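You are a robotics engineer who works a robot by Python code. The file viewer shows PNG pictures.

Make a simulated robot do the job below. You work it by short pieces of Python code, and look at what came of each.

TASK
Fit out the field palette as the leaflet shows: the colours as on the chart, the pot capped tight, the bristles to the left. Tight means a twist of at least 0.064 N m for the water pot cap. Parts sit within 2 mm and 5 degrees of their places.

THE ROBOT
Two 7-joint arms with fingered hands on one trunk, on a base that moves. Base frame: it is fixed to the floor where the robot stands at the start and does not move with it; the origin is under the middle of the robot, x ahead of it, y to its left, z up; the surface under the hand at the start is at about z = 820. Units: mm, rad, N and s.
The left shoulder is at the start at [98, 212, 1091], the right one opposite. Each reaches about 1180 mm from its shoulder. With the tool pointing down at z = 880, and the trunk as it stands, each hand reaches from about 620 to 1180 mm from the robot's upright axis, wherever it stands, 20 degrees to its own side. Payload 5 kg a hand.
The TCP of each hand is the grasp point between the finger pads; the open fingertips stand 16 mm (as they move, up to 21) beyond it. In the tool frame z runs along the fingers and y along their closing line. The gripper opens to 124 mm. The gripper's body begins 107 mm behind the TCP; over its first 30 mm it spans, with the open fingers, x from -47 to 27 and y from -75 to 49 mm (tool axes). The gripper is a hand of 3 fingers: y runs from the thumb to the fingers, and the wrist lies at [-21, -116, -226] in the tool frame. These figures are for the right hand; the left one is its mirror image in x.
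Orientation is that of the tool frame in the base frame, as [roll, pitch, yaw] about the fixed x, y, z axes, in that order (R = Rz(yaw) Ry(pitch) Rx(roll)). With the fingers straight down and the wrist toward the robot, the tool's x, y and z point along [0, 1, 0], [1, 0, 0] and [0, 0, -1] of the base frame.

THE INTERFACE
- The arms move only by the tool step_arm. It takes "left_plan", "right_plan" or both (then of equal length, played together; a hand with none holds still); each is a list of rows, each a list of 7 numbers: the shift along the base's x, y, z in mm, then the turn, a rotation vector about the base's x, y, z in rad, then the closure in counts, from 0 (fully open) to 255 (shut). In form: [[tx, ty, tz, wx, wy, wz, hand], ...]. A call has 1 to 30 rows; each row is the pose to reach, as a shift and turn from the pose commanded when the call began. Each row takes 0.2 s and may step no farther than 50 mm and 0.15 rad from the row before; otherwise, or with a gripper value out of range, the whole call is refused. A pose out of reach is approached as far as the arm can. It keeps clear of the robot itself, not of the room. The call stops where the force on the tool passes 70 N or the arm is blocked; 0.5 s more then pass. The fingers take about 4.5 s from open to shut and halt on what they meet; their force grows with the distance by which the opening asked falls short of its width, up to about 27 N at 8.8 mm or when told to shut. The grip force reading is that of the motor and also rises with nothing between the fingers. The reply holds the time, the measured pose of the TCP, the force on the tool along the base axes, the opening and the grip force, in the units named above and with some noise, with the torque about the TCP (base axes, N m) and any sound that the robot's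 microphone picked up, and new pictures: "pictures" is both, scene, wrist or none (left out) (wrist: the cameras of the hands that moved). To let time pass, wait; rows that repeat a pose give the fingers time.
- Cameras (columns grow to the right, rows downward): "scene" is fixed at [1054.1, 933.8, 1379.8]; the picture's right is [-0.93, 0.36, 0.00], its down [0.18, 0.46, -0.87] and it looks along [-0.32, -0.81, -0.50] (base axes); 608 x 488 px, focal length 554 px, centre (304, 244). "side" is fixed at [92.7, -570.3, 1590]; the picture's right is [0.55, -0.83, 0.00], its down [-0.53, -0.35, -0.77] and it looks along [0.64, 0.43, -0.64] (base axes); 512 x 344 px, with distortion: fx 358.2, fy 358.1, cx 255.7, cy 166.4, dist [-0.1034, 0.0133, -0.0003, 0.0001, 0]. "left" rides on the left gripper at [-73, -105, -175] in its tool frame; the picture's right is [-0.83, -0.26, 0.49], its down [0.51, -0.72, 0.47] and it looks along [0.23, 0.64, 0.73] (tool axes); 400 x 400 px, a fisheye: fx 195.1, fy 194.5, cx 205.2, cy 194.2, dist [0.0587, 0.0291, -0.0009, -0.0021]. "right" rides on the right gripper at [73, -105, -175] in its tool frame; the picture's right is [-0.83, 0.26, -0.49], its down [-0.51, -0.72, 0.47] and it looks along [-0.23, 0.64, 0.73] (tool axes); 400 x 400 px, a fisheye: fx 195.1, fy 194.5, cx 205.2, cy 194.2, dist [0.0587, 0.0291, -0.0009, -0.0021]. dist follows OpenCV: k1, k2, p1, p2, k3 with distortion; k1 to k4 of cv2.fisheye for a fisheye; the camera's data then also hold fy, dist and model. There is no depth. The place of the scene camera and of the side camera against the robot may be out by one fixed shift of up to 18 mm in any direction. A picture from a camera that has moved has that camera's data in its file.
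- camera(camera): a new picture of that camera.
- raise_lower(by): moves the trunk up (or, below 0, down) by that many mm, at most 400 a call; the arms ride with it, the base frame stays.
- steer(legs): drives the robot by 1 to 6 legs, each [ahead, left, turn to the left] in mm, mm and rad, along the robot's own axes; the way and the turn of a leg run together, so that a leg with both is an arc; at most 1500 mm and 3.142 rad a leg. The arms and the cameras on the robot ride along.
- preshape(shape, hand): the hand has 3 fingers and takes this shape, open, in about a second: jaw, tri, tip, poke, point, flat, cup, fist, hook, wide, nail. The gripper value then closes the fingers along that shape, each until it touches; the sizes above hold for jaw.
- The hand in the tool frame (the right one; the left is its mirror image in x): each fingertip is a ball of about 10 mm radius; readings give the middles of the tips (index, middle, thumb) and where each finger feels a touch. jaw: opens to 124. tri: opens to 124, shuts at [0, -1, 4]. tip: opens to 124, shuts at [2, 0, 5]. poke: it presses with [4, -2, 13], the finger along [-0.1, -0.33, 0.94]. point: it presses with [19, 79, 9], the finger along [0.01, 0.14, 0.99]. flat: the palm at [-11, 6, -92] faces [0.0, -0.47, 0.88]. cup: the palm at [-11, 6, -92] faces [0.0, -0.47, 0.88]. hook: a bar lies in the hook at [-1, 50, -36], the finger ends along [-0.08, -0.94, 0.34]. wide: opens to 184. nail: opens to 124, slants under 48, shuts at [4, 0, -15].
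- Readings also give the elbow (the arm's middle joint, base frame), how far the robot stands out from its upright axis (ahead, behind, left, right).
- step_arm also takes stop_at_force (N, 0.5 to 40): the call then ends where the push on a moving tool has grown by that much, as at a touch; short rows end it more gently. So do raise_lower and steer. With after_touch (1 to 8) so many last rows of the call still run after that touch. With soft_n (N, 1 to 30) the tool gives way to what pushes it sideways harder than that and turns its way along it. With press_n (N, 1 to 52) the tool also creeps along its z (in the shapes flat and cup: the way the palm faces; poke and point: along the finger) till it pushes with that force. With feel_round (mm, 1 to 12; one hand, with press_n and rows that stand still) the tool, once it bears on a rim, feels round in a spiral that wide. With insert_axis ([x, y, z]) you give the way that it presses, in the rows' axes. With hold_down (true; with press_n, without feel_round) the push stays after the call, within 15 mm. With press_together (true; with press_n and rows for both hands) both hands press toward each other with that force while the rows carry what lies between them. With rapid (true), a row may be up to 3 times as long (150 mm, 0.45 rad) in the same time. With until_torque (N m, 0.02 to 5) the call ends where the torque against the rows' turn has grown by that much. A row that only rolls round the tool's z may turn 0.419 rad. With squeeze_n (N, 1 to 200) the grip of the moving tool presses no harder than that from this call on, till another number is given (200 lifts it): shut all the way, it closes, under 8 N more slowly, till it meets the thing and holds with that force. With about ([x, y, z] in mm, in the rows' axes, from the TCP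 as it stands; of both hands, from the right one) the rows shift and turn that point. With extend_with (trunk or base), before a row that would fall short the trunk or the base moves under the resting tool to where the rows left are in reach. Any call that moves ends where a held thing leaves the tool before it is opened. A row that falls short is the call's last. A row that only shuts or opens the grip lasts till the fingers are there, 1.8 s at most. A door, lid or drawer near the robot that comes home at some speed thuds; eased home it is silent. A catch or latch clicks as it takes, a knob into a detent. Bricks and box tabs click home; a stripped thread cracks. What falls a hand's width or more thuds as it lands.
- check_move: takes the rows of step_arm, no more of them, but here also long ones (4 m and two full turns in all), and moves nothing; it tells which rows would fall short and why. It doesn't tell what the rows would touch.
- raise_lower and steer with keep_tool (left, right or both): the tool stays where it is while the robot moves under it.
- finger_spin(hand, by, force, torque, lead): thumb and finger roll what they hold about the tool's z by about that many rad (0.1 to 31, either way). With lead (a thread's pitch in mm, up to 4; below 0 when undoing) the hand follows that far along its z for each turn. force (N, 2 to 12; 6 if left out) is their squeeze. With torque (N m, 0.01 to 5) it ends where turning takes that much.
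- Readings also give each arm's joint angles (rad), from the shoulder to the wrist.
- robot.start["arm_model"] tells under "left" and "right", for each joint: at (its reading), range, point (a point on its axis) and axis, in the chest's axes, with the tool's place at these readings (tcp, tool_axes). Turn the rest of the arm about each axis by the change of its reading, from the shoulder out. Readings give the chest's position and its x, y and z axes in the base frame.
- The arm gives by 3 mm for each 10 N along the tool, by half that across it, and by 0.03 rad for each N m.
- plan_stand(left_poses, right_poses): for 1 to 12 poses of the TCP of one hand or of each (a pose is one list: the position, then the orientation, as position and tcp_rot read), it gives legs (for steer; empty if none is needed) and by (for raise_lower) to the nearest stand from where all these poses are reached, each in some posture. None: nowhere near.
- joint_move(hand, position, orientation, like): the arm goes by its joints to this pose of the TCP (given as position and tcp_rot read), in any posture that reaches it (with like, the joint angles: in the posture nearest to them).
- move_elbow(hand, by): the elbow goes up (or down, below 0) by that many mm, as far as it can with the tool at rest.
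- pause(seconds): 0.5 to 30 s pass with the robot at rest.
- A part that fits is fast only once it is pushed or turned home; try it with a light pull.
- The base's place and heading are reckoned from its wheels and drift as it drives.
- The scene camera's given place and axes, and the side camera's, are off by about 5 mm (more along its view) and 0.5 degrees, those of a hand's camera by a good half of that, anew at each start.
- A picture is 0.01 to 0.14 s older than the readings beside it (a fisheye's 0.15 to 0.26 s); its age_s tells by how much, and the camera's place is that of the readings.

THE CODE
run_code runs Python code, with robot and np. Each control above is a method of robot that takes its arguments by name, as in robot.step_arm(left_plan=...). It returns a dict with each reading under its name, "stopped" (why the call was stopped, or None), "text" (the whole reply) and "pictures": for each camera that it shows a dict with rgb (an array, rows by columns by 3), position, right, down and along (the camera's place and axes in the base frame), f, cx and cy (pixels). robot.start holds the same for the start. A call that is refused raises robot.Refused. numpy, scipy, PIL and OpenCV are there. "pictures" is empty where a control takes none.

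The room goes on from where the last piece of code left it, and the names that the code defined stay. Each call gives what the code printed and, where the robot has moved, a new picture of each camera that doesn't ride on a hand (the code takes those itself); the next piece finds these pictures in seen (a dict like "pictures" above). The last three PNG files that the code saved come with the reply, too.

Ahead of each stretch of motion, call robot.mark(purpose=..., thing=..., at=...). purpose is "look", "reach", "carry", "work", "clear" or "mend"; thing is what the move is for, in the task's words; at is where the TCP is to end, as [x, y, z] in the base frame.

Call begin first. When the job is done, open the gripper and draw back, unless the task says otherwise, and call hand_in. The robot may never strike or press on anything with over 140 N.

Request:
begin()

```text
The code runs in /workdir/runs/start0.
clock: 0.0
left_position: [640.4, 146.2, 1089.6]
left_tcp_rot: [-3.14, 0.0, 1.57]
left_wrist_force: [-0.1, 0.2, 0.1]
left_torque: [0.03, -0.03, 0.0]
left_finger_gap: 123.6
left_gripper_force: 0.0
left_shape: jaw
left_fingertips: [[-8.9, 70.4, 4.2], [15.6, 70.8, 4.8], [-0.4, -72.7, 2.1]]
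left_joint angles: [2.018, 0.745, -0.777, 2.196, 1.164, -2.011, 1.121]
left_elbow: [466.9, 520.4, 1048.1]
right_position: [642.5, -329.2, 1108.2]
right_tcp_rot: [-3.141, -0.001, 1.571]
right_wrist_force: [-0.7, 0.0, 1.0]
right_torque: [-0.04, 0.0, 0.0]
right_finger_gap: 123.9
right_gripper_force: 0.1
right_shape: jaw
right_fingertips: [[9.0, 70.9, 3.6], [-16.8, 72.0, 5.6], [0.4, -71.8, 2.7]]
right_joint angles: [1.847, 1.063, -0.513, 2.126, -1.88, 1.888, -2.37]
right_elbow: [344.3, -620.4, 1034.3]
trunk travel left (down, up): [-280.0, 284.0]
robot x, y, heading: [-0.2, -3.2, 0.001]
stands out: [738.0, 297.0, 611.0, 717.0]
chest position: [81.5, -1.4, 1102.3]
chest axes: [[0.8098, 0.0, -0.5867], [0.0, 1.0, 0.0], [0.5867, 0.0, 0.8098]]
at 0 s; pictures: scene, side
```

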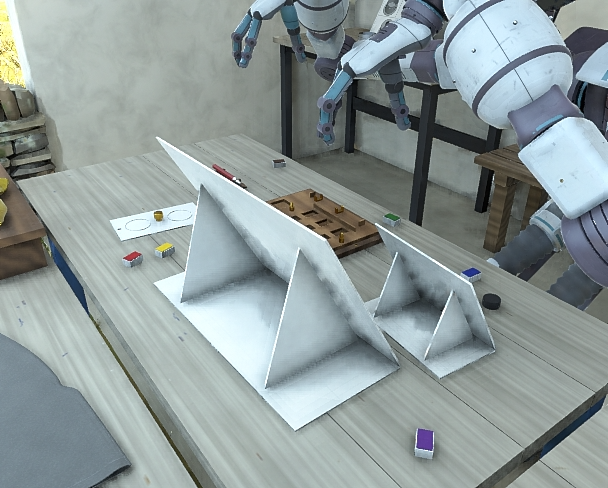

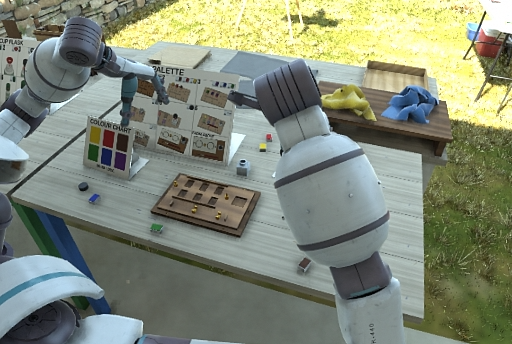

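```python
from PIL import Image
import cv2, json
print(robot.start.keys())
pics={}
for c in ['scene','side','left','right']:
    r=robot.camera(camera=c)
    p=r['pictures'][c]; pics[c]=p
    print(c,{k:v for k,v in p.items() if k!='rgb'})
def save(p,name,s=2,box=None):
    a=p['rgb'] if isinstance(p,dict) else p
    im=Image.fromarray(np.asarray(a).astype(np.uint8))
    if box: im=im.crop(box)
    im=im.resize((int(im.width*s),int(im.height*s)),Image.LANCZOS)
    im.save(name)
save(pics['left'],'l.png',2.5);save(pics['right'],'r.png',2.5);save(pics['side'],'s.png',4,(60,50,340,290))
print(robot.start['arm_model'])
```

```text
dict_keys(['stopped', 'text', 'clock', 'left_position', 'left_tcp_rot', 'left_wrist_force', 'left_torque', 'left_finger_gap', 'left_gripper_force', 'left_shape', 'left_fingertips', 'left_joint angles', 'left_elbow', 'right_position', 'right_tcp_rot', 'right_wrist_force', 'right_torque', 'right_finger_gap', 'right_gripper_force', 'right_shape', 'right_fingertips', 'right_joint angles', 'right_elbow', 'trunk travel left (down, up)', 'robot x, y, heading', 'stands out', 'chest position', 'chest axes', 'pictures', 'arm_model'])
scene {'position': array([1054.1,  933.8, 1379.8]), 'right': array([-0.9311,  0.3649,  0.    ]), 'down': array([ 0.182 ,  0.4645, -0.8667]), 'along': array([-0.3162, -0.8069, -0.4988]), 'f': 553.5, 'cx': 304.0, 'cy': 244.0, 'age_s': 0.096}
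side {'position': array([  92.7, -570.3, 1590. ]), 'right': array([ 0.5534, -0.8329,  0.    ]), 'down': array([-0.5314, -0.353 , -0.77  ]), 'along': array([ 0.6414,  0.4261, -0.638 ]), 'f': 358.2, 'cx': 255.7, 'cy': 166.4, 'fy': 358.1, 'dist': array([-1.034e-01,  1.330e-02, -3.000e-04,  1.000e-04,  0.000e+00]), 'model': 'radial', 'age_s': 0.084}
left {'position': array([ 534.8,   73.5, 1263.4]), 'right': array([-0.2612, -0.8304, -0.4922]), 'down': array([-0.7218,  0.5066, -0.4716]), 'along': array([ 0.6409,  0.2321, -0.7317]), 'f': 195.1, 'cx': 205.2, 'cy': 194.2, 'fy': 194.5, 'dist': array([ 0.0587,  0.0291, -0.0009, -0.0021]), 'model': 'fisheye', 'age_s': 0.182}
right {'position': array([ 536.2, -256.3, 1283.1]), 'right': array([ 0.262 , -0.8309,  0.491 ]), 'down': array([-0.7221, -0.5063, -0.4714]), 'along': array([ 0.6402, -0.2311, -0.7327]), 'f': 195.1, 'cx': 205.2, 'cy': 194.2, 'fy': 194.5, 'dist': array([ 0.0587,  0.0291, -0.0009, -0.0021]), 'model': 'fisheye', 'age_s': 0.172}
{'left': {'at': [2.01812, 0.74595, -0.77615, 2.19632, 1.16344, -2.0101, 1.1198], 'range': [[-1.15192, 2.96706], [-0.40143, 2.56563], [-2.56563, 2.56563], [0.03491, 2.51327], [-2.86234, 2.86234], [-2.00713, 2.00713], [-3.00197, 3.00197]], 'point': [[20.0, 127.9, 0.0], [20.0, 211.7, 0.0], [115.0, 309.1, 45.6], [341.1, 518.0, 182.5], [321.8, 411.8, 280.5], [234.6, 167.2, 431.4], [287.2, 167.2, 415.2]], 'axis': [[0.0, -1.0, 0.0], [-0.4325, 0.0, 0.9016], [-0.6621, -0.6787, -0.3177], [0.7397, -0.5241, -0.4221], [0.2904, 0.8145, -0.5023], [-0.2644, -0.4362, -0.8601], [-0.9559, -0.0001, 0.2939]], 'slides': [False, False, False, False, False, False, False], 'tcp': [460.7, 145.9, 316.7], 'tool_axes': [[-0.0002, 1.0, -0.0003], [0.8099, 0.0004, 0.5865], [0.5865, -0.0001, -0.8099]]}, 'right': {'at': [1.84673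, 1.06221, -0.51243, 2.12529, -1.87937, 1.88792, -2.36981], 'range': [[-1.15192, 2.96706], [-0.40143, 2.56563], [-2.56563, 2.56563], [0.03491, 2.51327], [-2.86234, 2.86234], [-2.00713, 2.00713], [-3.00197, 3.00197]], 'point': [[20.0, -128.0, 0.0], [20.0, -211.7, 0.0], [87.2, -337.1, 19.0], [250.4, -621.0, 97.8], [254.1, -549.5, 224.8], [224.6, -350.4, 447.6], [277.2, -350.5, 431.5]], 'axis': [[0.0, -1.0, 0.0], [0.2724, 0.0, -0.9622], [0.4685, -0.8734, 0.1326], [-0.866, -0.4244, 0.2644], [-0.0982, 0.6629, 0.7422], [-0.2042, 0.7166, -0.667], [0.9561, -0.0004, -0.2931]], 'slides': [False, False, False, False, False, False, False], 'tcp': [450.8, -329.2, 333.1], 'tool_axes': [[0.0004, 1.0, -0.0002], [0.8095, -0.0002, 0.5872], [0.5872, -0.0004, -0.8095]]}}
at 0 s; pictures: l.png, r.png, s.png
```

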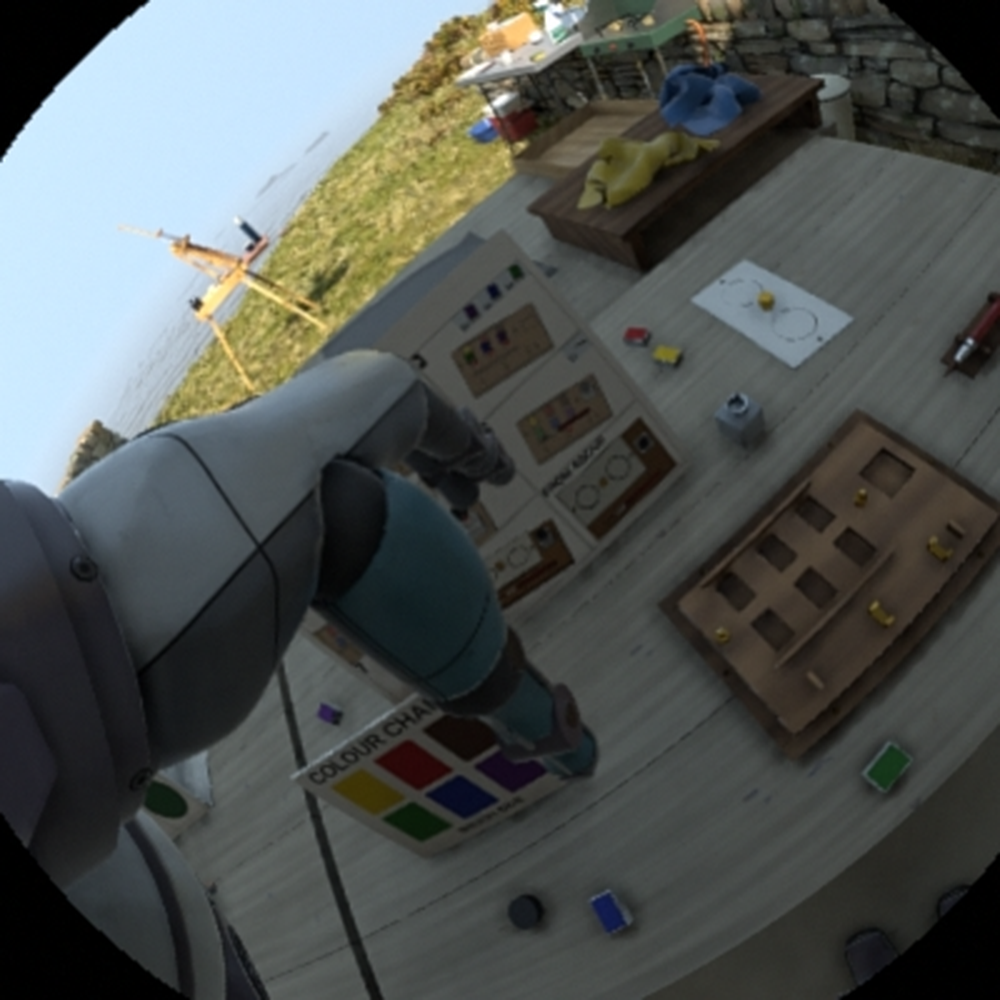

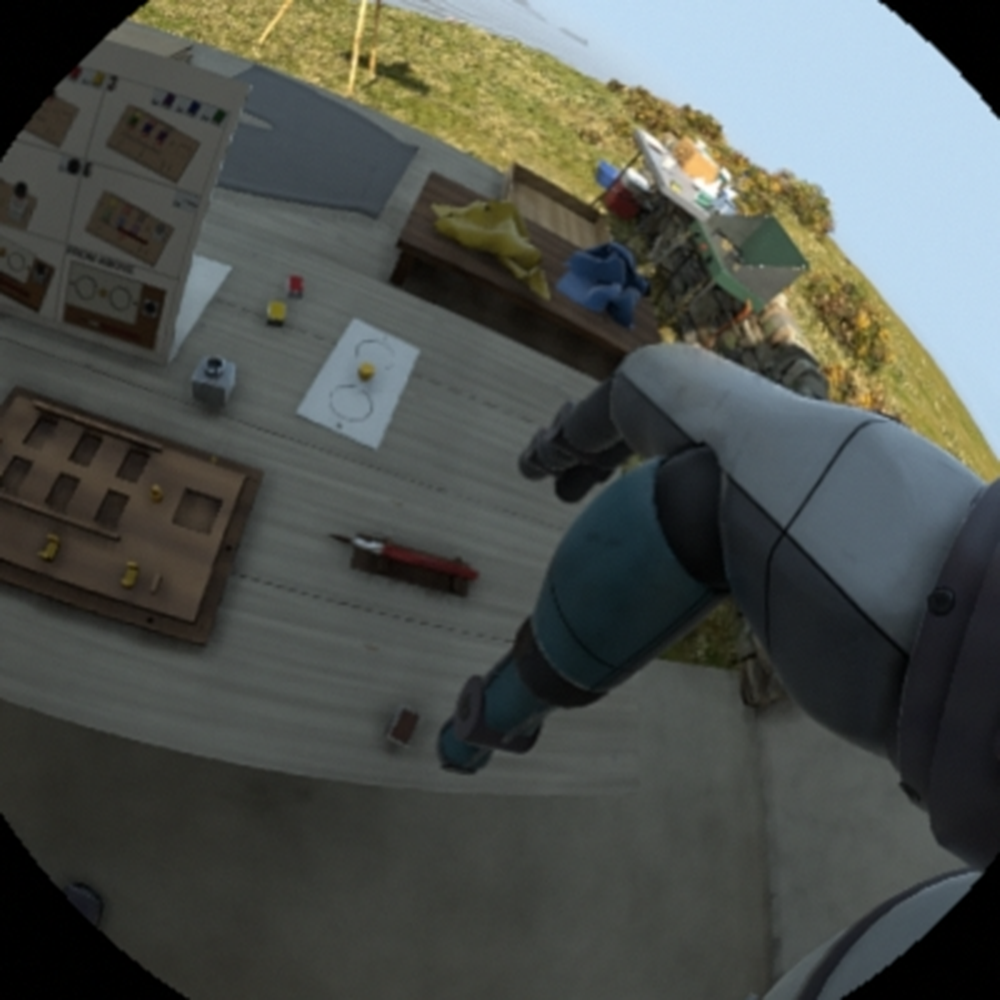

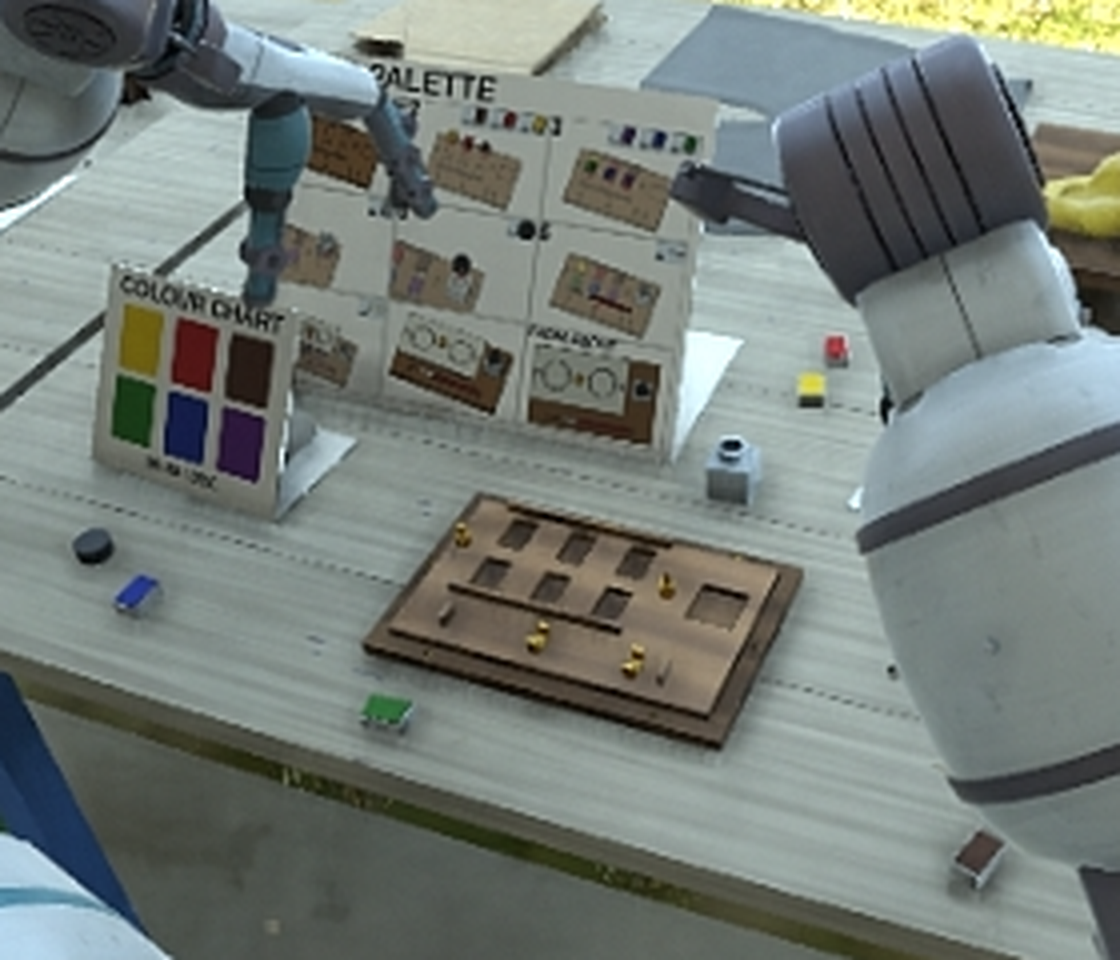

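```python
from scipy.spatial.transform import Rotation as Rot
def grab(c,n=6):
    acc=None;P=[]
    for i in range(n):
        p=robot.camera(camera=c)['pictures'][c]
        a=p['rgb'].astype(float)
        acc=a if acc is None else acc+a
        P.append(p)
    q=dict(p); q['rgb']=acc/n
    for k in ['position','right','down','along']:
        q[k]=np.mean([x[k] for x in P],axis=0)
    return q
def proj(p,X):
    X=np.asarray(X,float); sh=X.shape[:-1]
    d=X.reshape(-1,3)-p['position']
    x=d@p['right'];y=d@p['down'];z=d@p['along']
    fx=p['f'];fy=p.get('fy',fx);m=p.get('model')
    if m=='fisheye':
        r=np.hypot(x,y);th=np.arctan2(r,z);k=p['dist']
        td=th*(1+k[0]*th**2+k[1]*th**4+k[2]*th**6+k[3]*th**8)
        s=td/np.maximum(r,1e-9);u=x*s;v=y*s
    elif m=='radial':
        a=x/z;b=y/z;k1,k2,p1,p2,k3=p['dist'];r2=a*a+b*b
        g=1+k1*r2+k2*r2**2+k3*r2**3
        u=a*g+2*p1*a*b+p2*(r2+2*a*a);v=b*g+p1*(r2+2*b*b)+2*p2*a*b
    else:
        u=x/z;v=y/z
    return np.stack([u*fx+p['cx'],v*fy+p['cy']],-1).reshape(*sh,2)
def ray(p,uv):
    fx=p['f'];fy=p.get('fy',fx);m=p.get('model')
    u=(uv[0]-p['cx'])/fx;v=(uv[1]-p['cy'])/fy
    if m=='fisheye':
        td=np.hypot(u,v);k=p['dist'];th=td
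        for i in range(30):
            f=th*(1+k[0]*th**2+k[1]*th**4+k[2]*th**6+k[3]*th**8)-td
            df=1+3*k[0]*th**2+5*k[1]*th**4+7*k[2]*th**6+9*k[3]*th**8
            th-=f/df
        s=np.sin(th)/max(td,1e-9);d=np.array([u*s,v*s,np.cos(th)])
    elif m=='radial':
        K=np.array([[fx,0,p['cx']],[0,fy,p['cy']],[0,0,1]])
        q=cv2.undistortPoints(np.array([[uv]],float),K,p['dist'])[0,0];d=np.array([q[0],q[1],1])
    else: d=np.array([u,v,1])
    d=d[0]*p['right']+d[1]*p['down']+d[2]*p['along']
    return d/np.linalg.norm(d)
def onz(p,uv,z=820):
    d=ray(p,uv);return p['position']+d*(z-p['position'][2])/d[2]
def tri(obs):
    A=np.zeros((3,3));b=np.zeros(3)
    for p,uv in obs:
        d=ray(p,uv);M=np.eye(3)-np.outer(d,d);A+=M;b+=M@p['position']
    X=np.linalg.solve(A,b)
    return X,[np.round(proj(p,X)-uv,1) for p,uv in obs]
def plane_img(p,O,ex,ey,w,h,s=2,gain=1,interp=cv2.INTER_CUBIC):
    # image cols along ex, rows along ey, origin O at top-left, s px/mm
    U,V=np.meshgrid(np.arange(int(w*s))/s,np.arange(int(h*s))/s)
    X=np.asarray(O,float)+U[...,None]*np.asarray(ex,float)+V[...,None]*np.asarray(ey,float)
    uv=proj(p,X).astype(np.float32)
    out=cv2.remap(p['rgb'].astype(np.float32),uv[...,0],uv[...,1],interp)
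    return np.clip(out*gain,0,255).astype(np.uint8)
def ortho(p,x0,x1,y0,y1,z=820,s=2,gain=1,grid=50):
    im=plane_img(p,[x1,y1,z],[0,-1,0],[-1,0,0],y1-y0,x1-x0,s,gain).copy()
    if grid:
        for x in np.arange(np.ceil(x0/grid)*grid,x1+1,grid):
            for y in np.arange(np.ceil(y0/grid)*grid,y1+1,grid):
                c=(int(round((y1-y)*s)),int(round((x1-x)*s)))
                cv2.drawMarker(im,c,(0,255,255),cv2.MARKER_CROSS,5,1)
        for x in np.arange(np.ceil(x0/grid)*grid,x1+1,grid):
            cv2.putText(im,str(int(x)),(2,int((x1-x)*s)+4),0,0.4,(255,0,255),1)
        for y in np.arange(np.ceil(y0/grid)*grid,y1+1,grid):
            cv2.putText(im,str(int(y)),(int((y1-y)*s)-12,12),0,0.4,(255,0,255),1)
    return im
P0={c:grab(c,10) for c in ['scene','side','left','right']}
def saveg(p,name,s,box=None,gain=1,gamma=1):
    a=p['rgb'] if isinstance(p,dict) else p
    a=np.clip((a/255.*gain),0,1)**gamma*255
    save(a,name,s,box)
saveg(P0['side'],'s.png',9,(115,60,245,175))
saveg(P0['right'],'r.png',8,(0,0,120,160),1.7)
saveg(P0['left'],'l.png',7,(140,85,290,250),1.7)
```

```text
at 0 s; pictures: s.png, r.png, l.png
```

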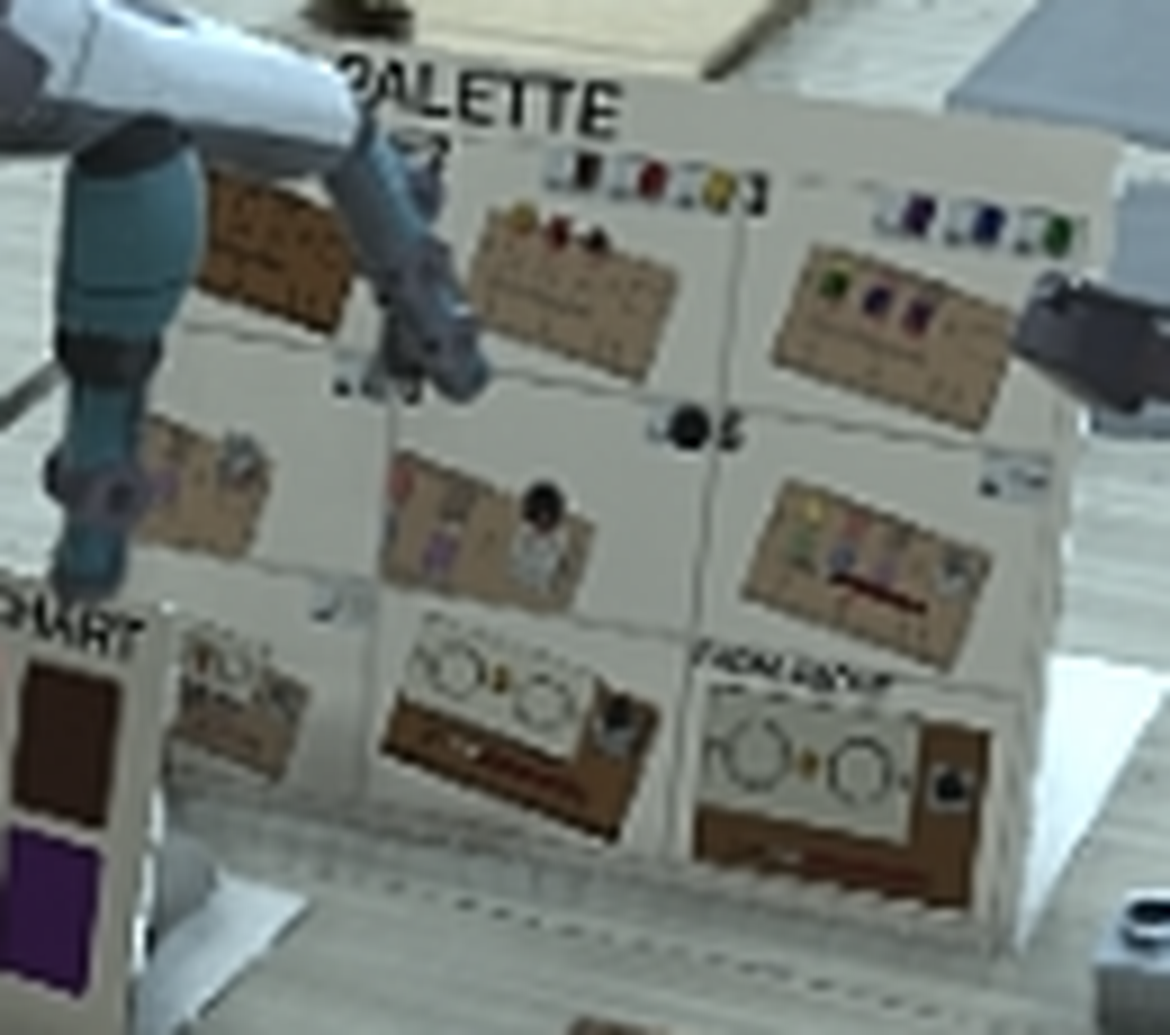

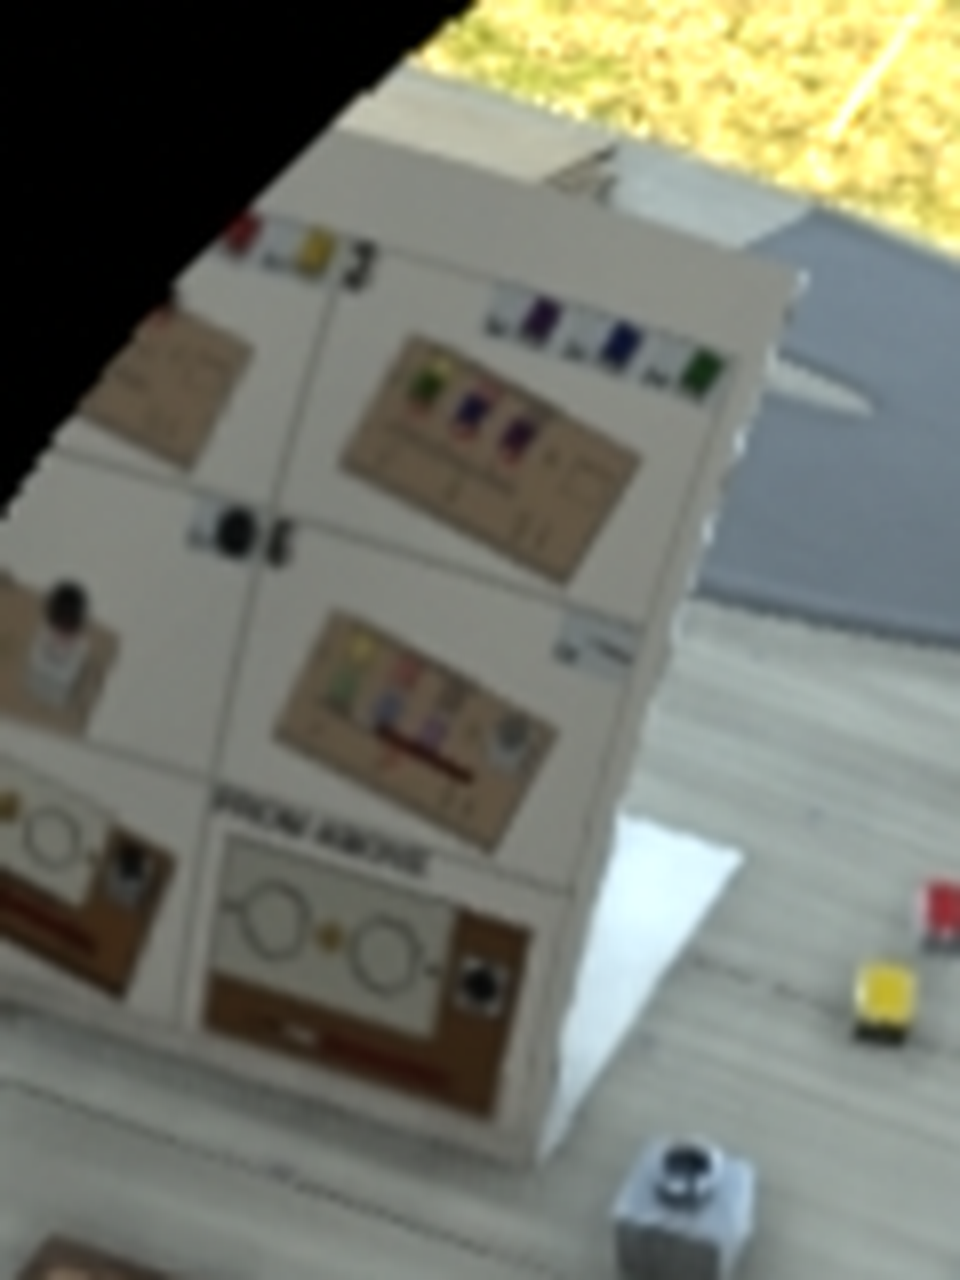

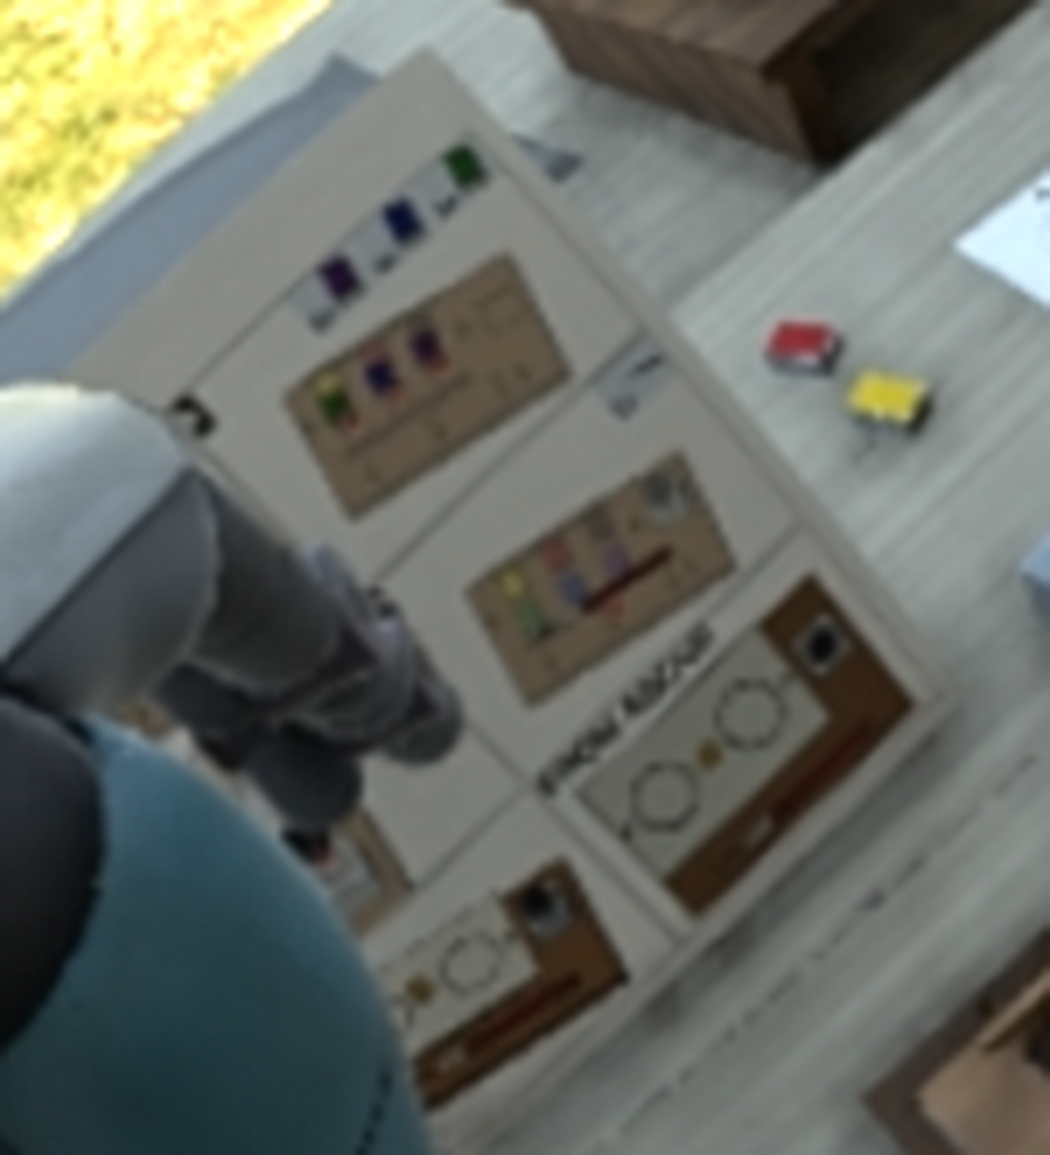

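```python
Image.fromarray(ortho(P0['side'],400,1100,-550,600,820,1.2)).save('o1.png')
Image.fromarray(ortho(P0['left'],400,1100,-550,600,820,1.2,1.7)).save('o2.png')
Image.fromarray(ortho(P0['right'],400,1100,-550,600,820,1.2,1.7)).save('o3.png')
```

```text
at 0 s; pictures: o1.png, o2.png, o3.png
```

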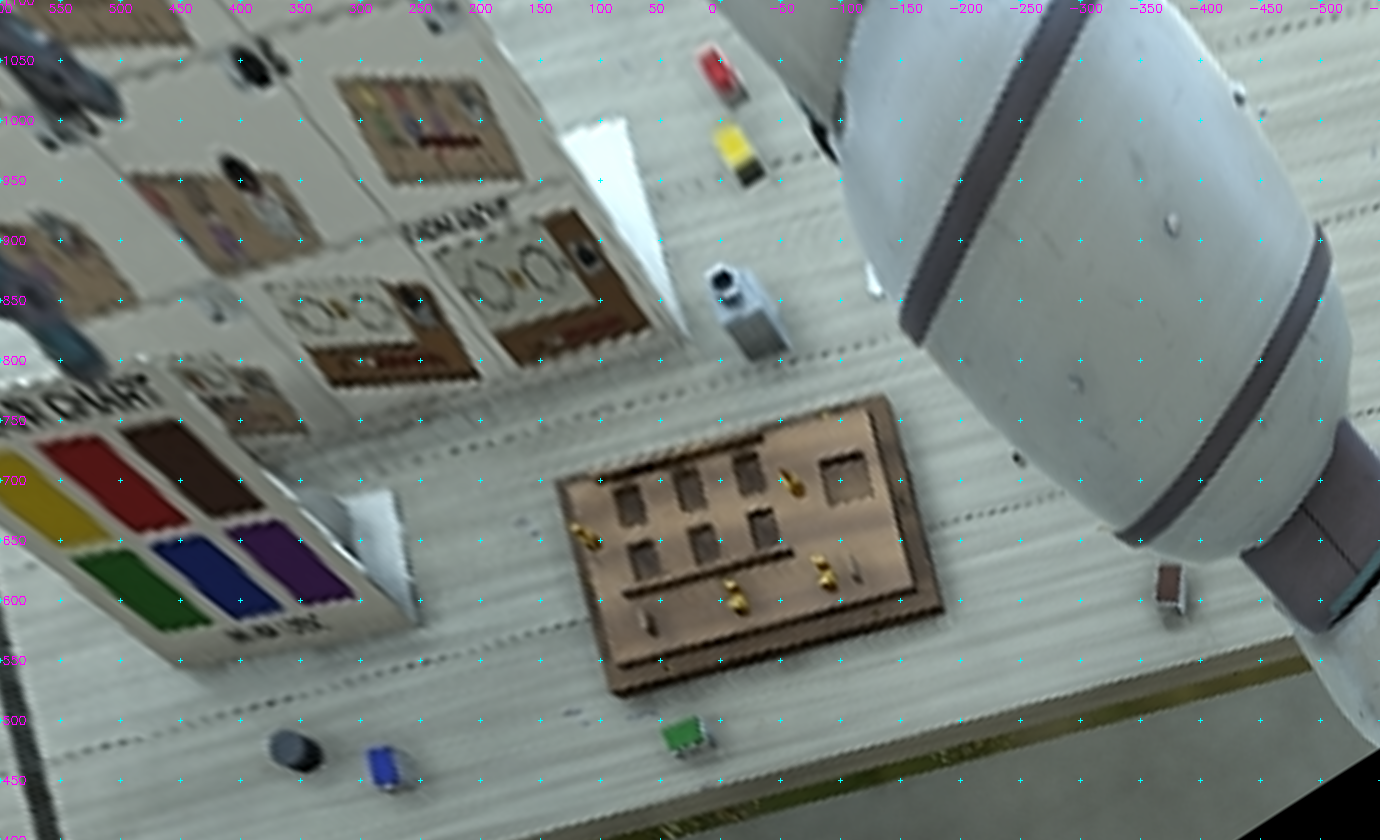

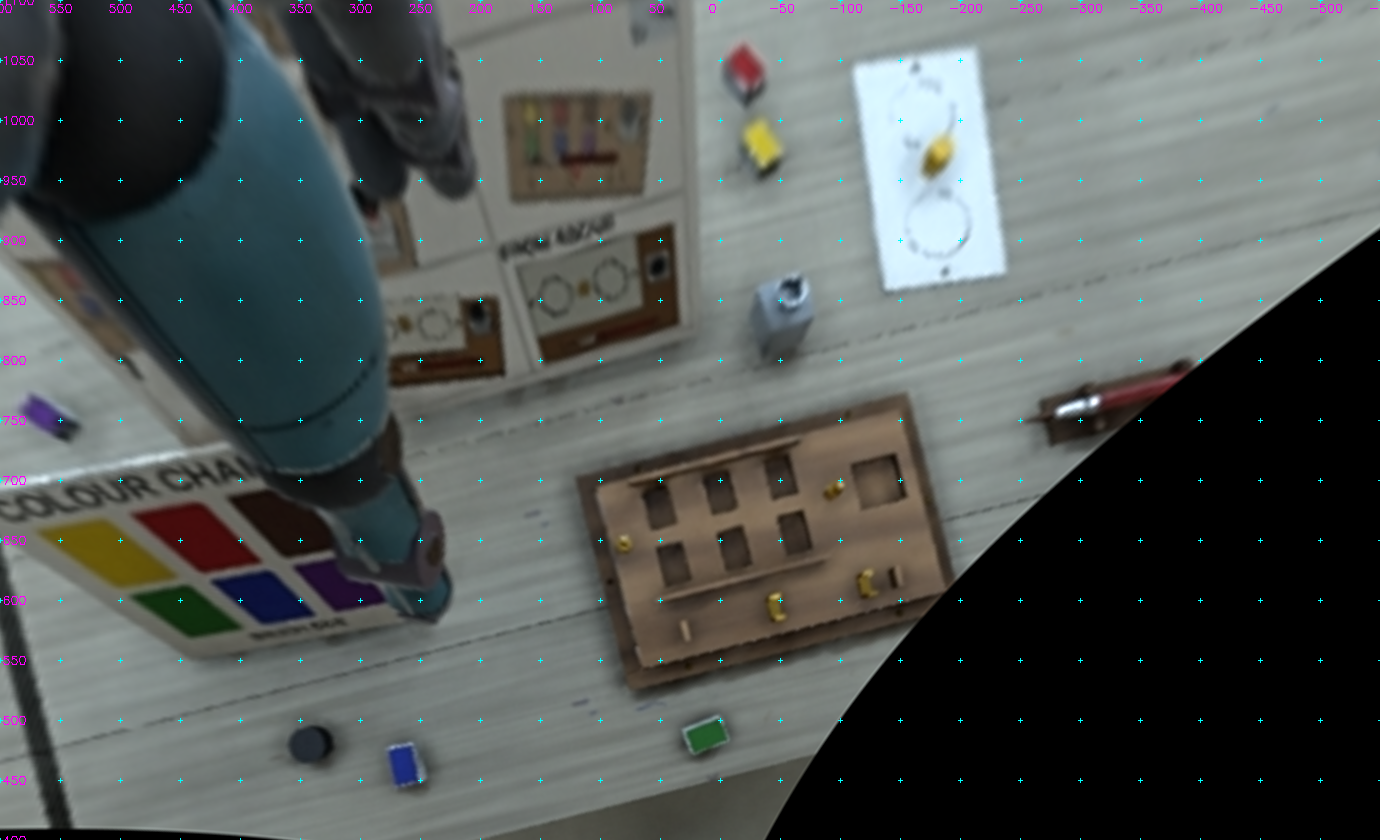

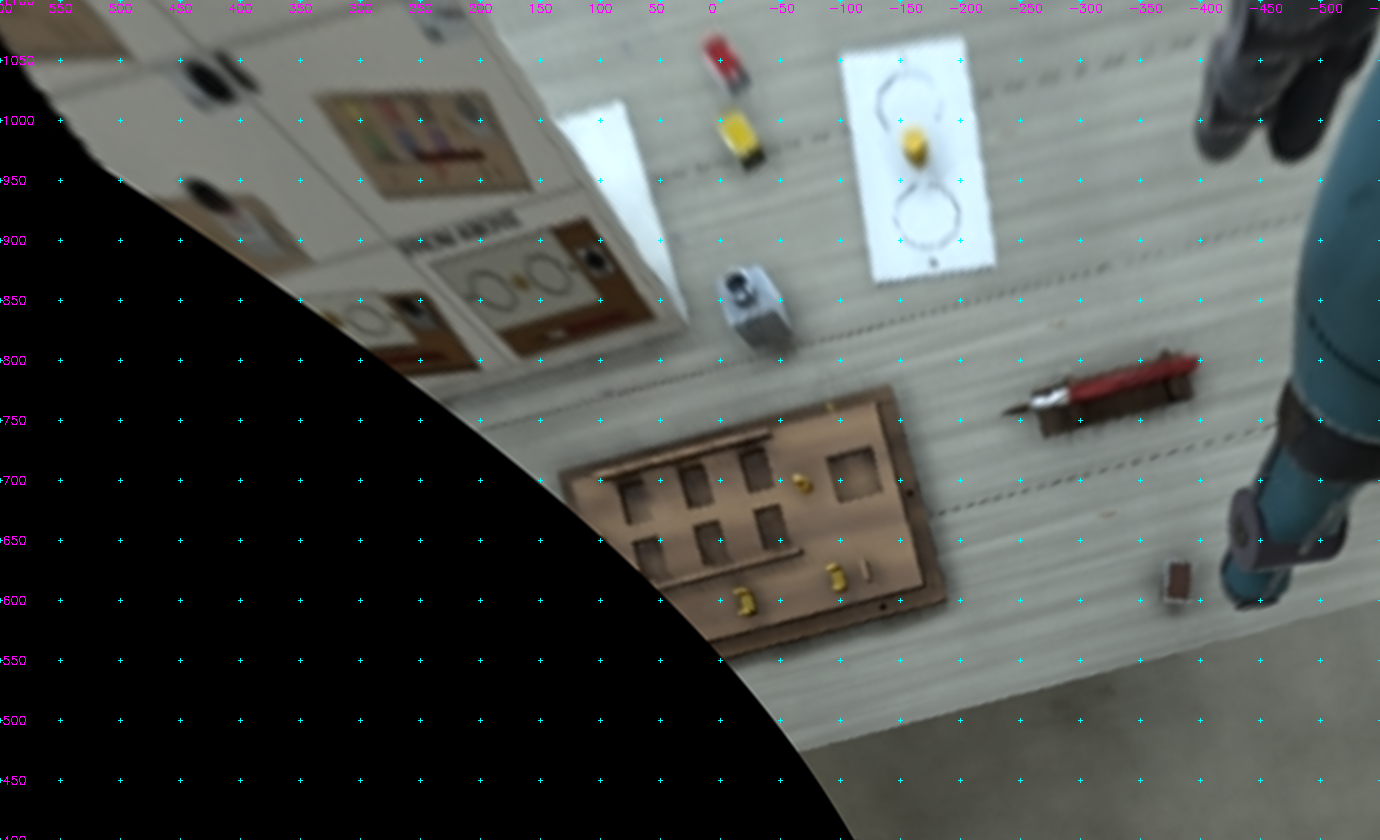

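```python
saveg(P0['scene'],'a.png',7,(90,140,300,290))
saveg(P0['scene'],'b.png',8,(250,140,420,270))
saveg(P0['scene'],'c.png',5,(350,240,560,470))
```

```text
at 0 s; pictures: a.png, b.png, c.png
```

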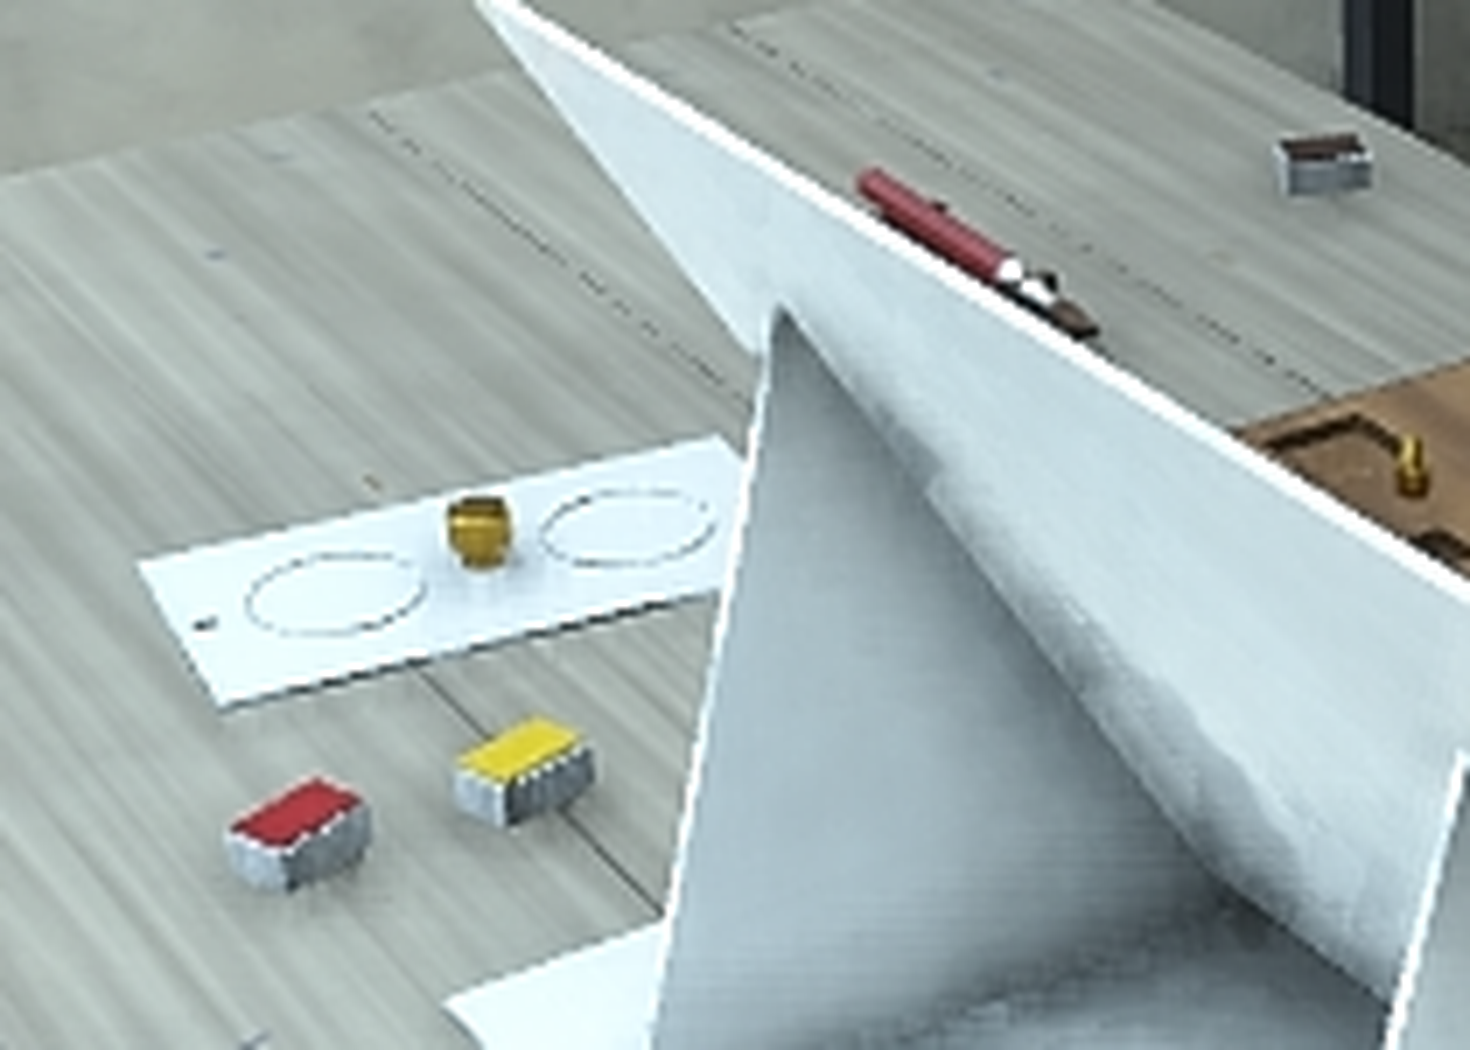

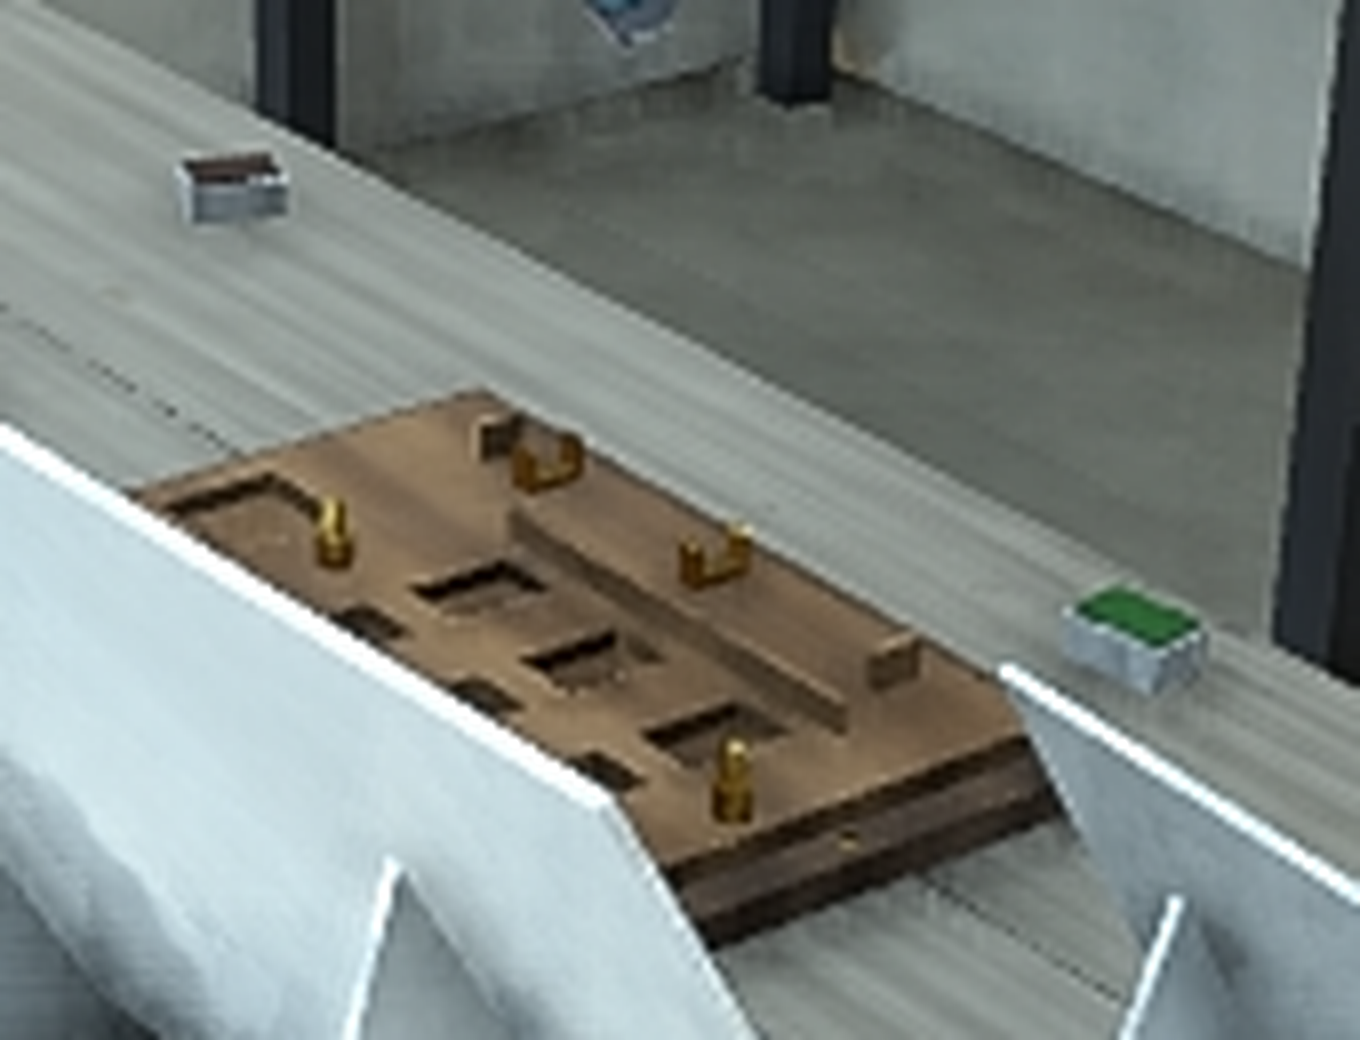

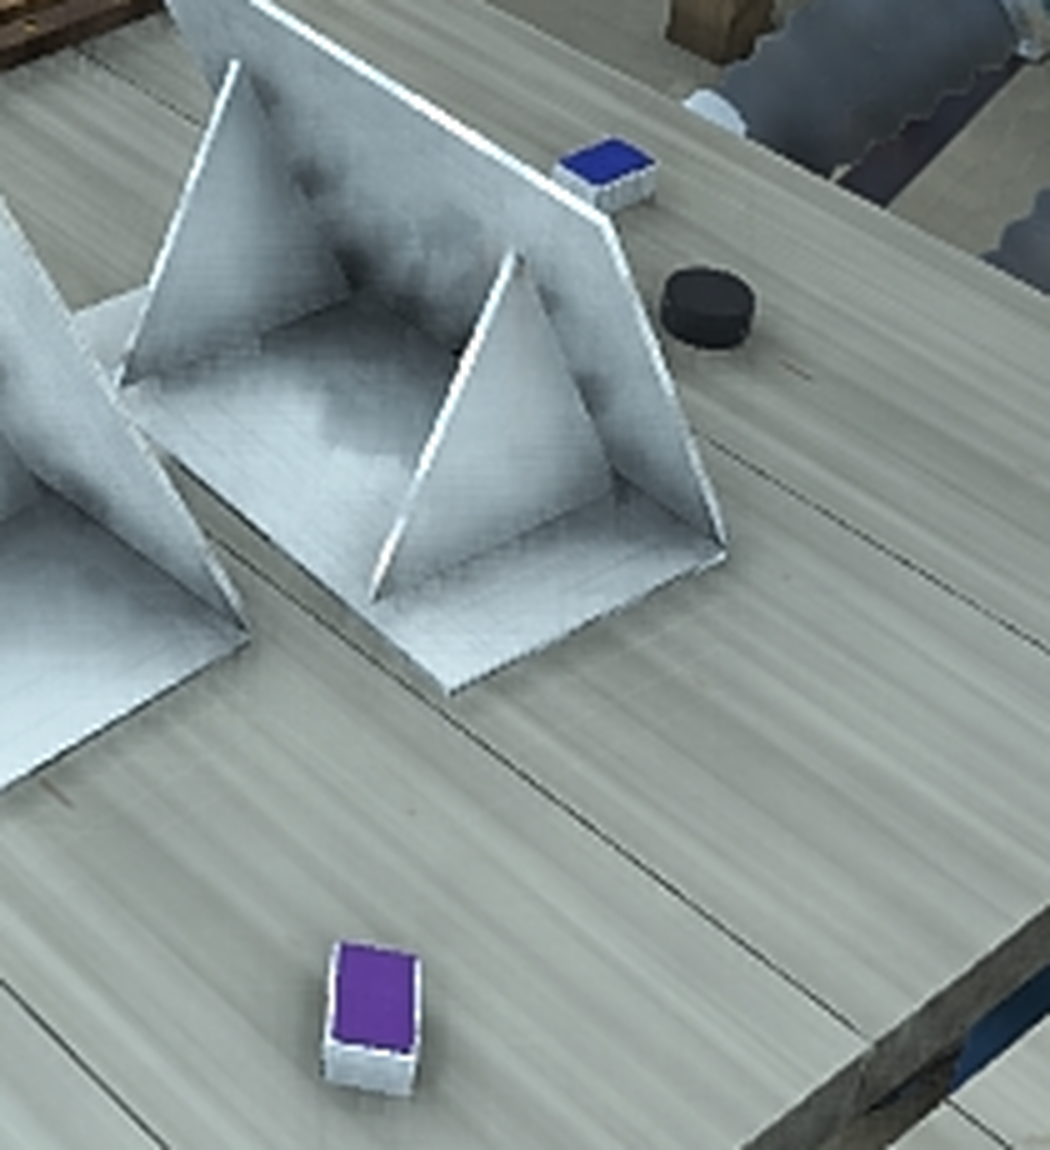

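```python
def zoom(p,box,s=8,gain=1,gamma=1,step=10,pts=None,lines=None):
    a=p['rgb'] if isinstance(p,dict) else p
    x0,y0,x1,y1=[int(v) for v in box]
    W=int((x1-x0)*s);H=int((y1-y0)*s)
    U,V=np.meshgrid(x0+np.arange(W)/s,y0+np.arange(H)/s)
    im=cv2.remap(a.astype(np.float32),U.astype(np.float32),V.astype(np.float32),cv2.INTER_CUBIC)
    im=(np.clip(im/255.*gain,0,1)**gamma*255).astype(np.uint8).copy()
    if step:
        for x in range(int(np.ceil(x0/step)*step),x1,step):
            cv2.putText(im,str(x),(int((x-x0)*s)-10,12),0,0.4,(255,0,255),1)
            for y in range(int(np.ceil(y0/step)*step),y1,step):
                cv2.circle(im,(int((x-x0)*s),int((y-y0)*s)),1,(0,255,255),-1)
        for y in range(int(np.ceil(y0/step)*step),y1,step):
            cv2.putText(im,str(y),(0,int((y-y0)*s)+4),0,0.4,(255,0,255),1)
    if pts is not None:
        for q in proj(p,np.array(pts)):
            cv2.drawMarker(im,(int(round((q[0]-x0)*s)),int(round((q[1]-y0)*s))),(255,0,0),cv2.MARKER_CROSS,9,1)
    if lines is not None:
        for L in lines:
            L=np.asarray(L,float)
            D=np.concatenate([np.linspace(L[i],L[i+1],8) for i in range(len(L)-1)])
            q=(proj(p,D)-[x0,y0])*s
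            cv2.polylines(im,[np.round(q*16).astype(np.int32)],False,(0,255,0),1,cv2.LINE_AA,4)
    return im
sc,sd,L0,R0=P0['scene'],P0['side'],P0['left'],P0['right']
F={
'leaf_TR':[(sc,(157.5,137.5)),(sd,(239.5,74.5)),(L0,(201,91)),(R0,(100,33.5))],
'leaf_BR':[(sd,(227.5,165)),(L0,(275.5,184.5)),(R0,(66.5,145.5))],
'chart_TL':[(sc,(471,283)),(sd,(88,115.5)),(L0,(116.5,310))],
'chart_TR':[(sc,(375,223)),(sd,(133.5,127))],
'chart_BL':[(sc,(495,351)),(sd,(83,166)),(L0,(171,343))],
'red':[(sc,(131.8,255.5)),(sd,(268.5,135.5)),(L0,(254.3,133.3)),(R0,(117.7,113))],
'yellow':[(sc,(164,247)),(sd,(262.3,145.5)),(L0,(266.3,141.3)),(R0,(110.2,123.5))],
'knob':[(sc,(158,212)),(L0,(306.5,119)),(R0,(146,147))],
'green':[(sc,(391.8,216.5)),(sd,(156.3,226.5)),(L0,(354.5,306))],
'blue':[(sc,(470.6,272)),(sd,(93.5,197)),(L0,(243,365))],
'brown':[(sc,(278.5,160.5)),(sd,(304.5,262.5)),(R0,(161,289.5))],
'purple':[(sc,(424.5,439)),(L0,(130.5,285))],
'cap':[(sc,(491.3,298)),(sd,(82.7,185.2)),(L0,(209,364.5))],
'pot_top':[(sd,(242.7,160.8)),(L0,(294.8,160.3)),(R0,(85.5,145))],
}
for k,v in F.items():
    X,e=tri(v);print(k,X.round(1),e)
for n,uv,z in [('leaf_TL',(326,239.5),1050),('leaf_BL',(399,368),820),('leaf_backL',(296,430),820),('leaf_backR',(153.5,283),820),('chart_backL',(440,378.5),820)]:
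    print(n,onz(sc,uv,z).round(1))
```

```text
leaf_TR [ 959.2   60.9 1087.5] [array([ 1.8, -0. ]), array([ 1.9, -0.1]), array([-2. , -0.5]), array([-1.3,  1.2])]
leaf_BR [820.5  23.2 825.1] [array([ 1.1, -0.7]), array([-0.4,  0.2]), array([-1.1,  1. ])]
chart_TL [629.7 453.2 973.1] [array([0.8, 0.7]), array([ 2.5, -0.2]), array([-1.3,  2.8])]
chart_TR [665.2 264.4 976.1] [array([4.4, 0.6]), array([ 2.2, -0.6])]
chart_BL [545.2 439.2 819.3] [array([2.4, 0.7]), array([ 2.4, -0.6]), array([-0.1,  1.9])]
red [1025.4  -14.   840. ] [array([2.9, 0.4]), array([ 1.6, -0.3]), array([-1.8, -0.4]), array([-0.2,  0.9])]
yellow [964.3 -26.6 839.2] [array([2.3, 0.2]), array([ 1.7, -0.8]), array([-1.6, -0.1]), array([-0.5,  1.3])]
knob [ 954.3 -169.1  845.8] [array([1.8, 0.5]), array([-1.7, -1.2]), array([0.6, 1.2])]
green [487.1  15.2 835.8] [array([1.7, 0.4]), array([ 2.3, -0.9]), array([0.2, 1.6])]
blue [460.8 259.8 835. ] [array([2.5, 0.2]), array([ 2.7, -0.3]), array([-0.4,  1.8])]
brown [ 610.6 -377.6  836. ] [array([0.8, 1.2]), array([ 1.2, -2.1]), array([0. , 1.6])]
purple [746.1 549.7 832.8] [array([-1.2, -0. ]), array([-0.2,  0.4])]
cap [476.5 338.  832.6] [array([2.1, 0.6]), array([ 2.7, -0.5]), array([-0.3,  2.3])]
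pot_top [817.9 -43.6 876.2] [array([ 1.3, -1.2]), array([-0.4,  0.2]), array([-1.5,  1.6])]
leaf_TL [ 816.2  399.8 1050. ]
leaf_BL [702.5 416.6 820. ]
leaf_backL [882.9 468.9 820. ]
leaf_backR [1003.9   60.5  820. ]
chart_backL [659.  456.9 820. ]
at 0 s; pictures: none, as the robot has not moved
```

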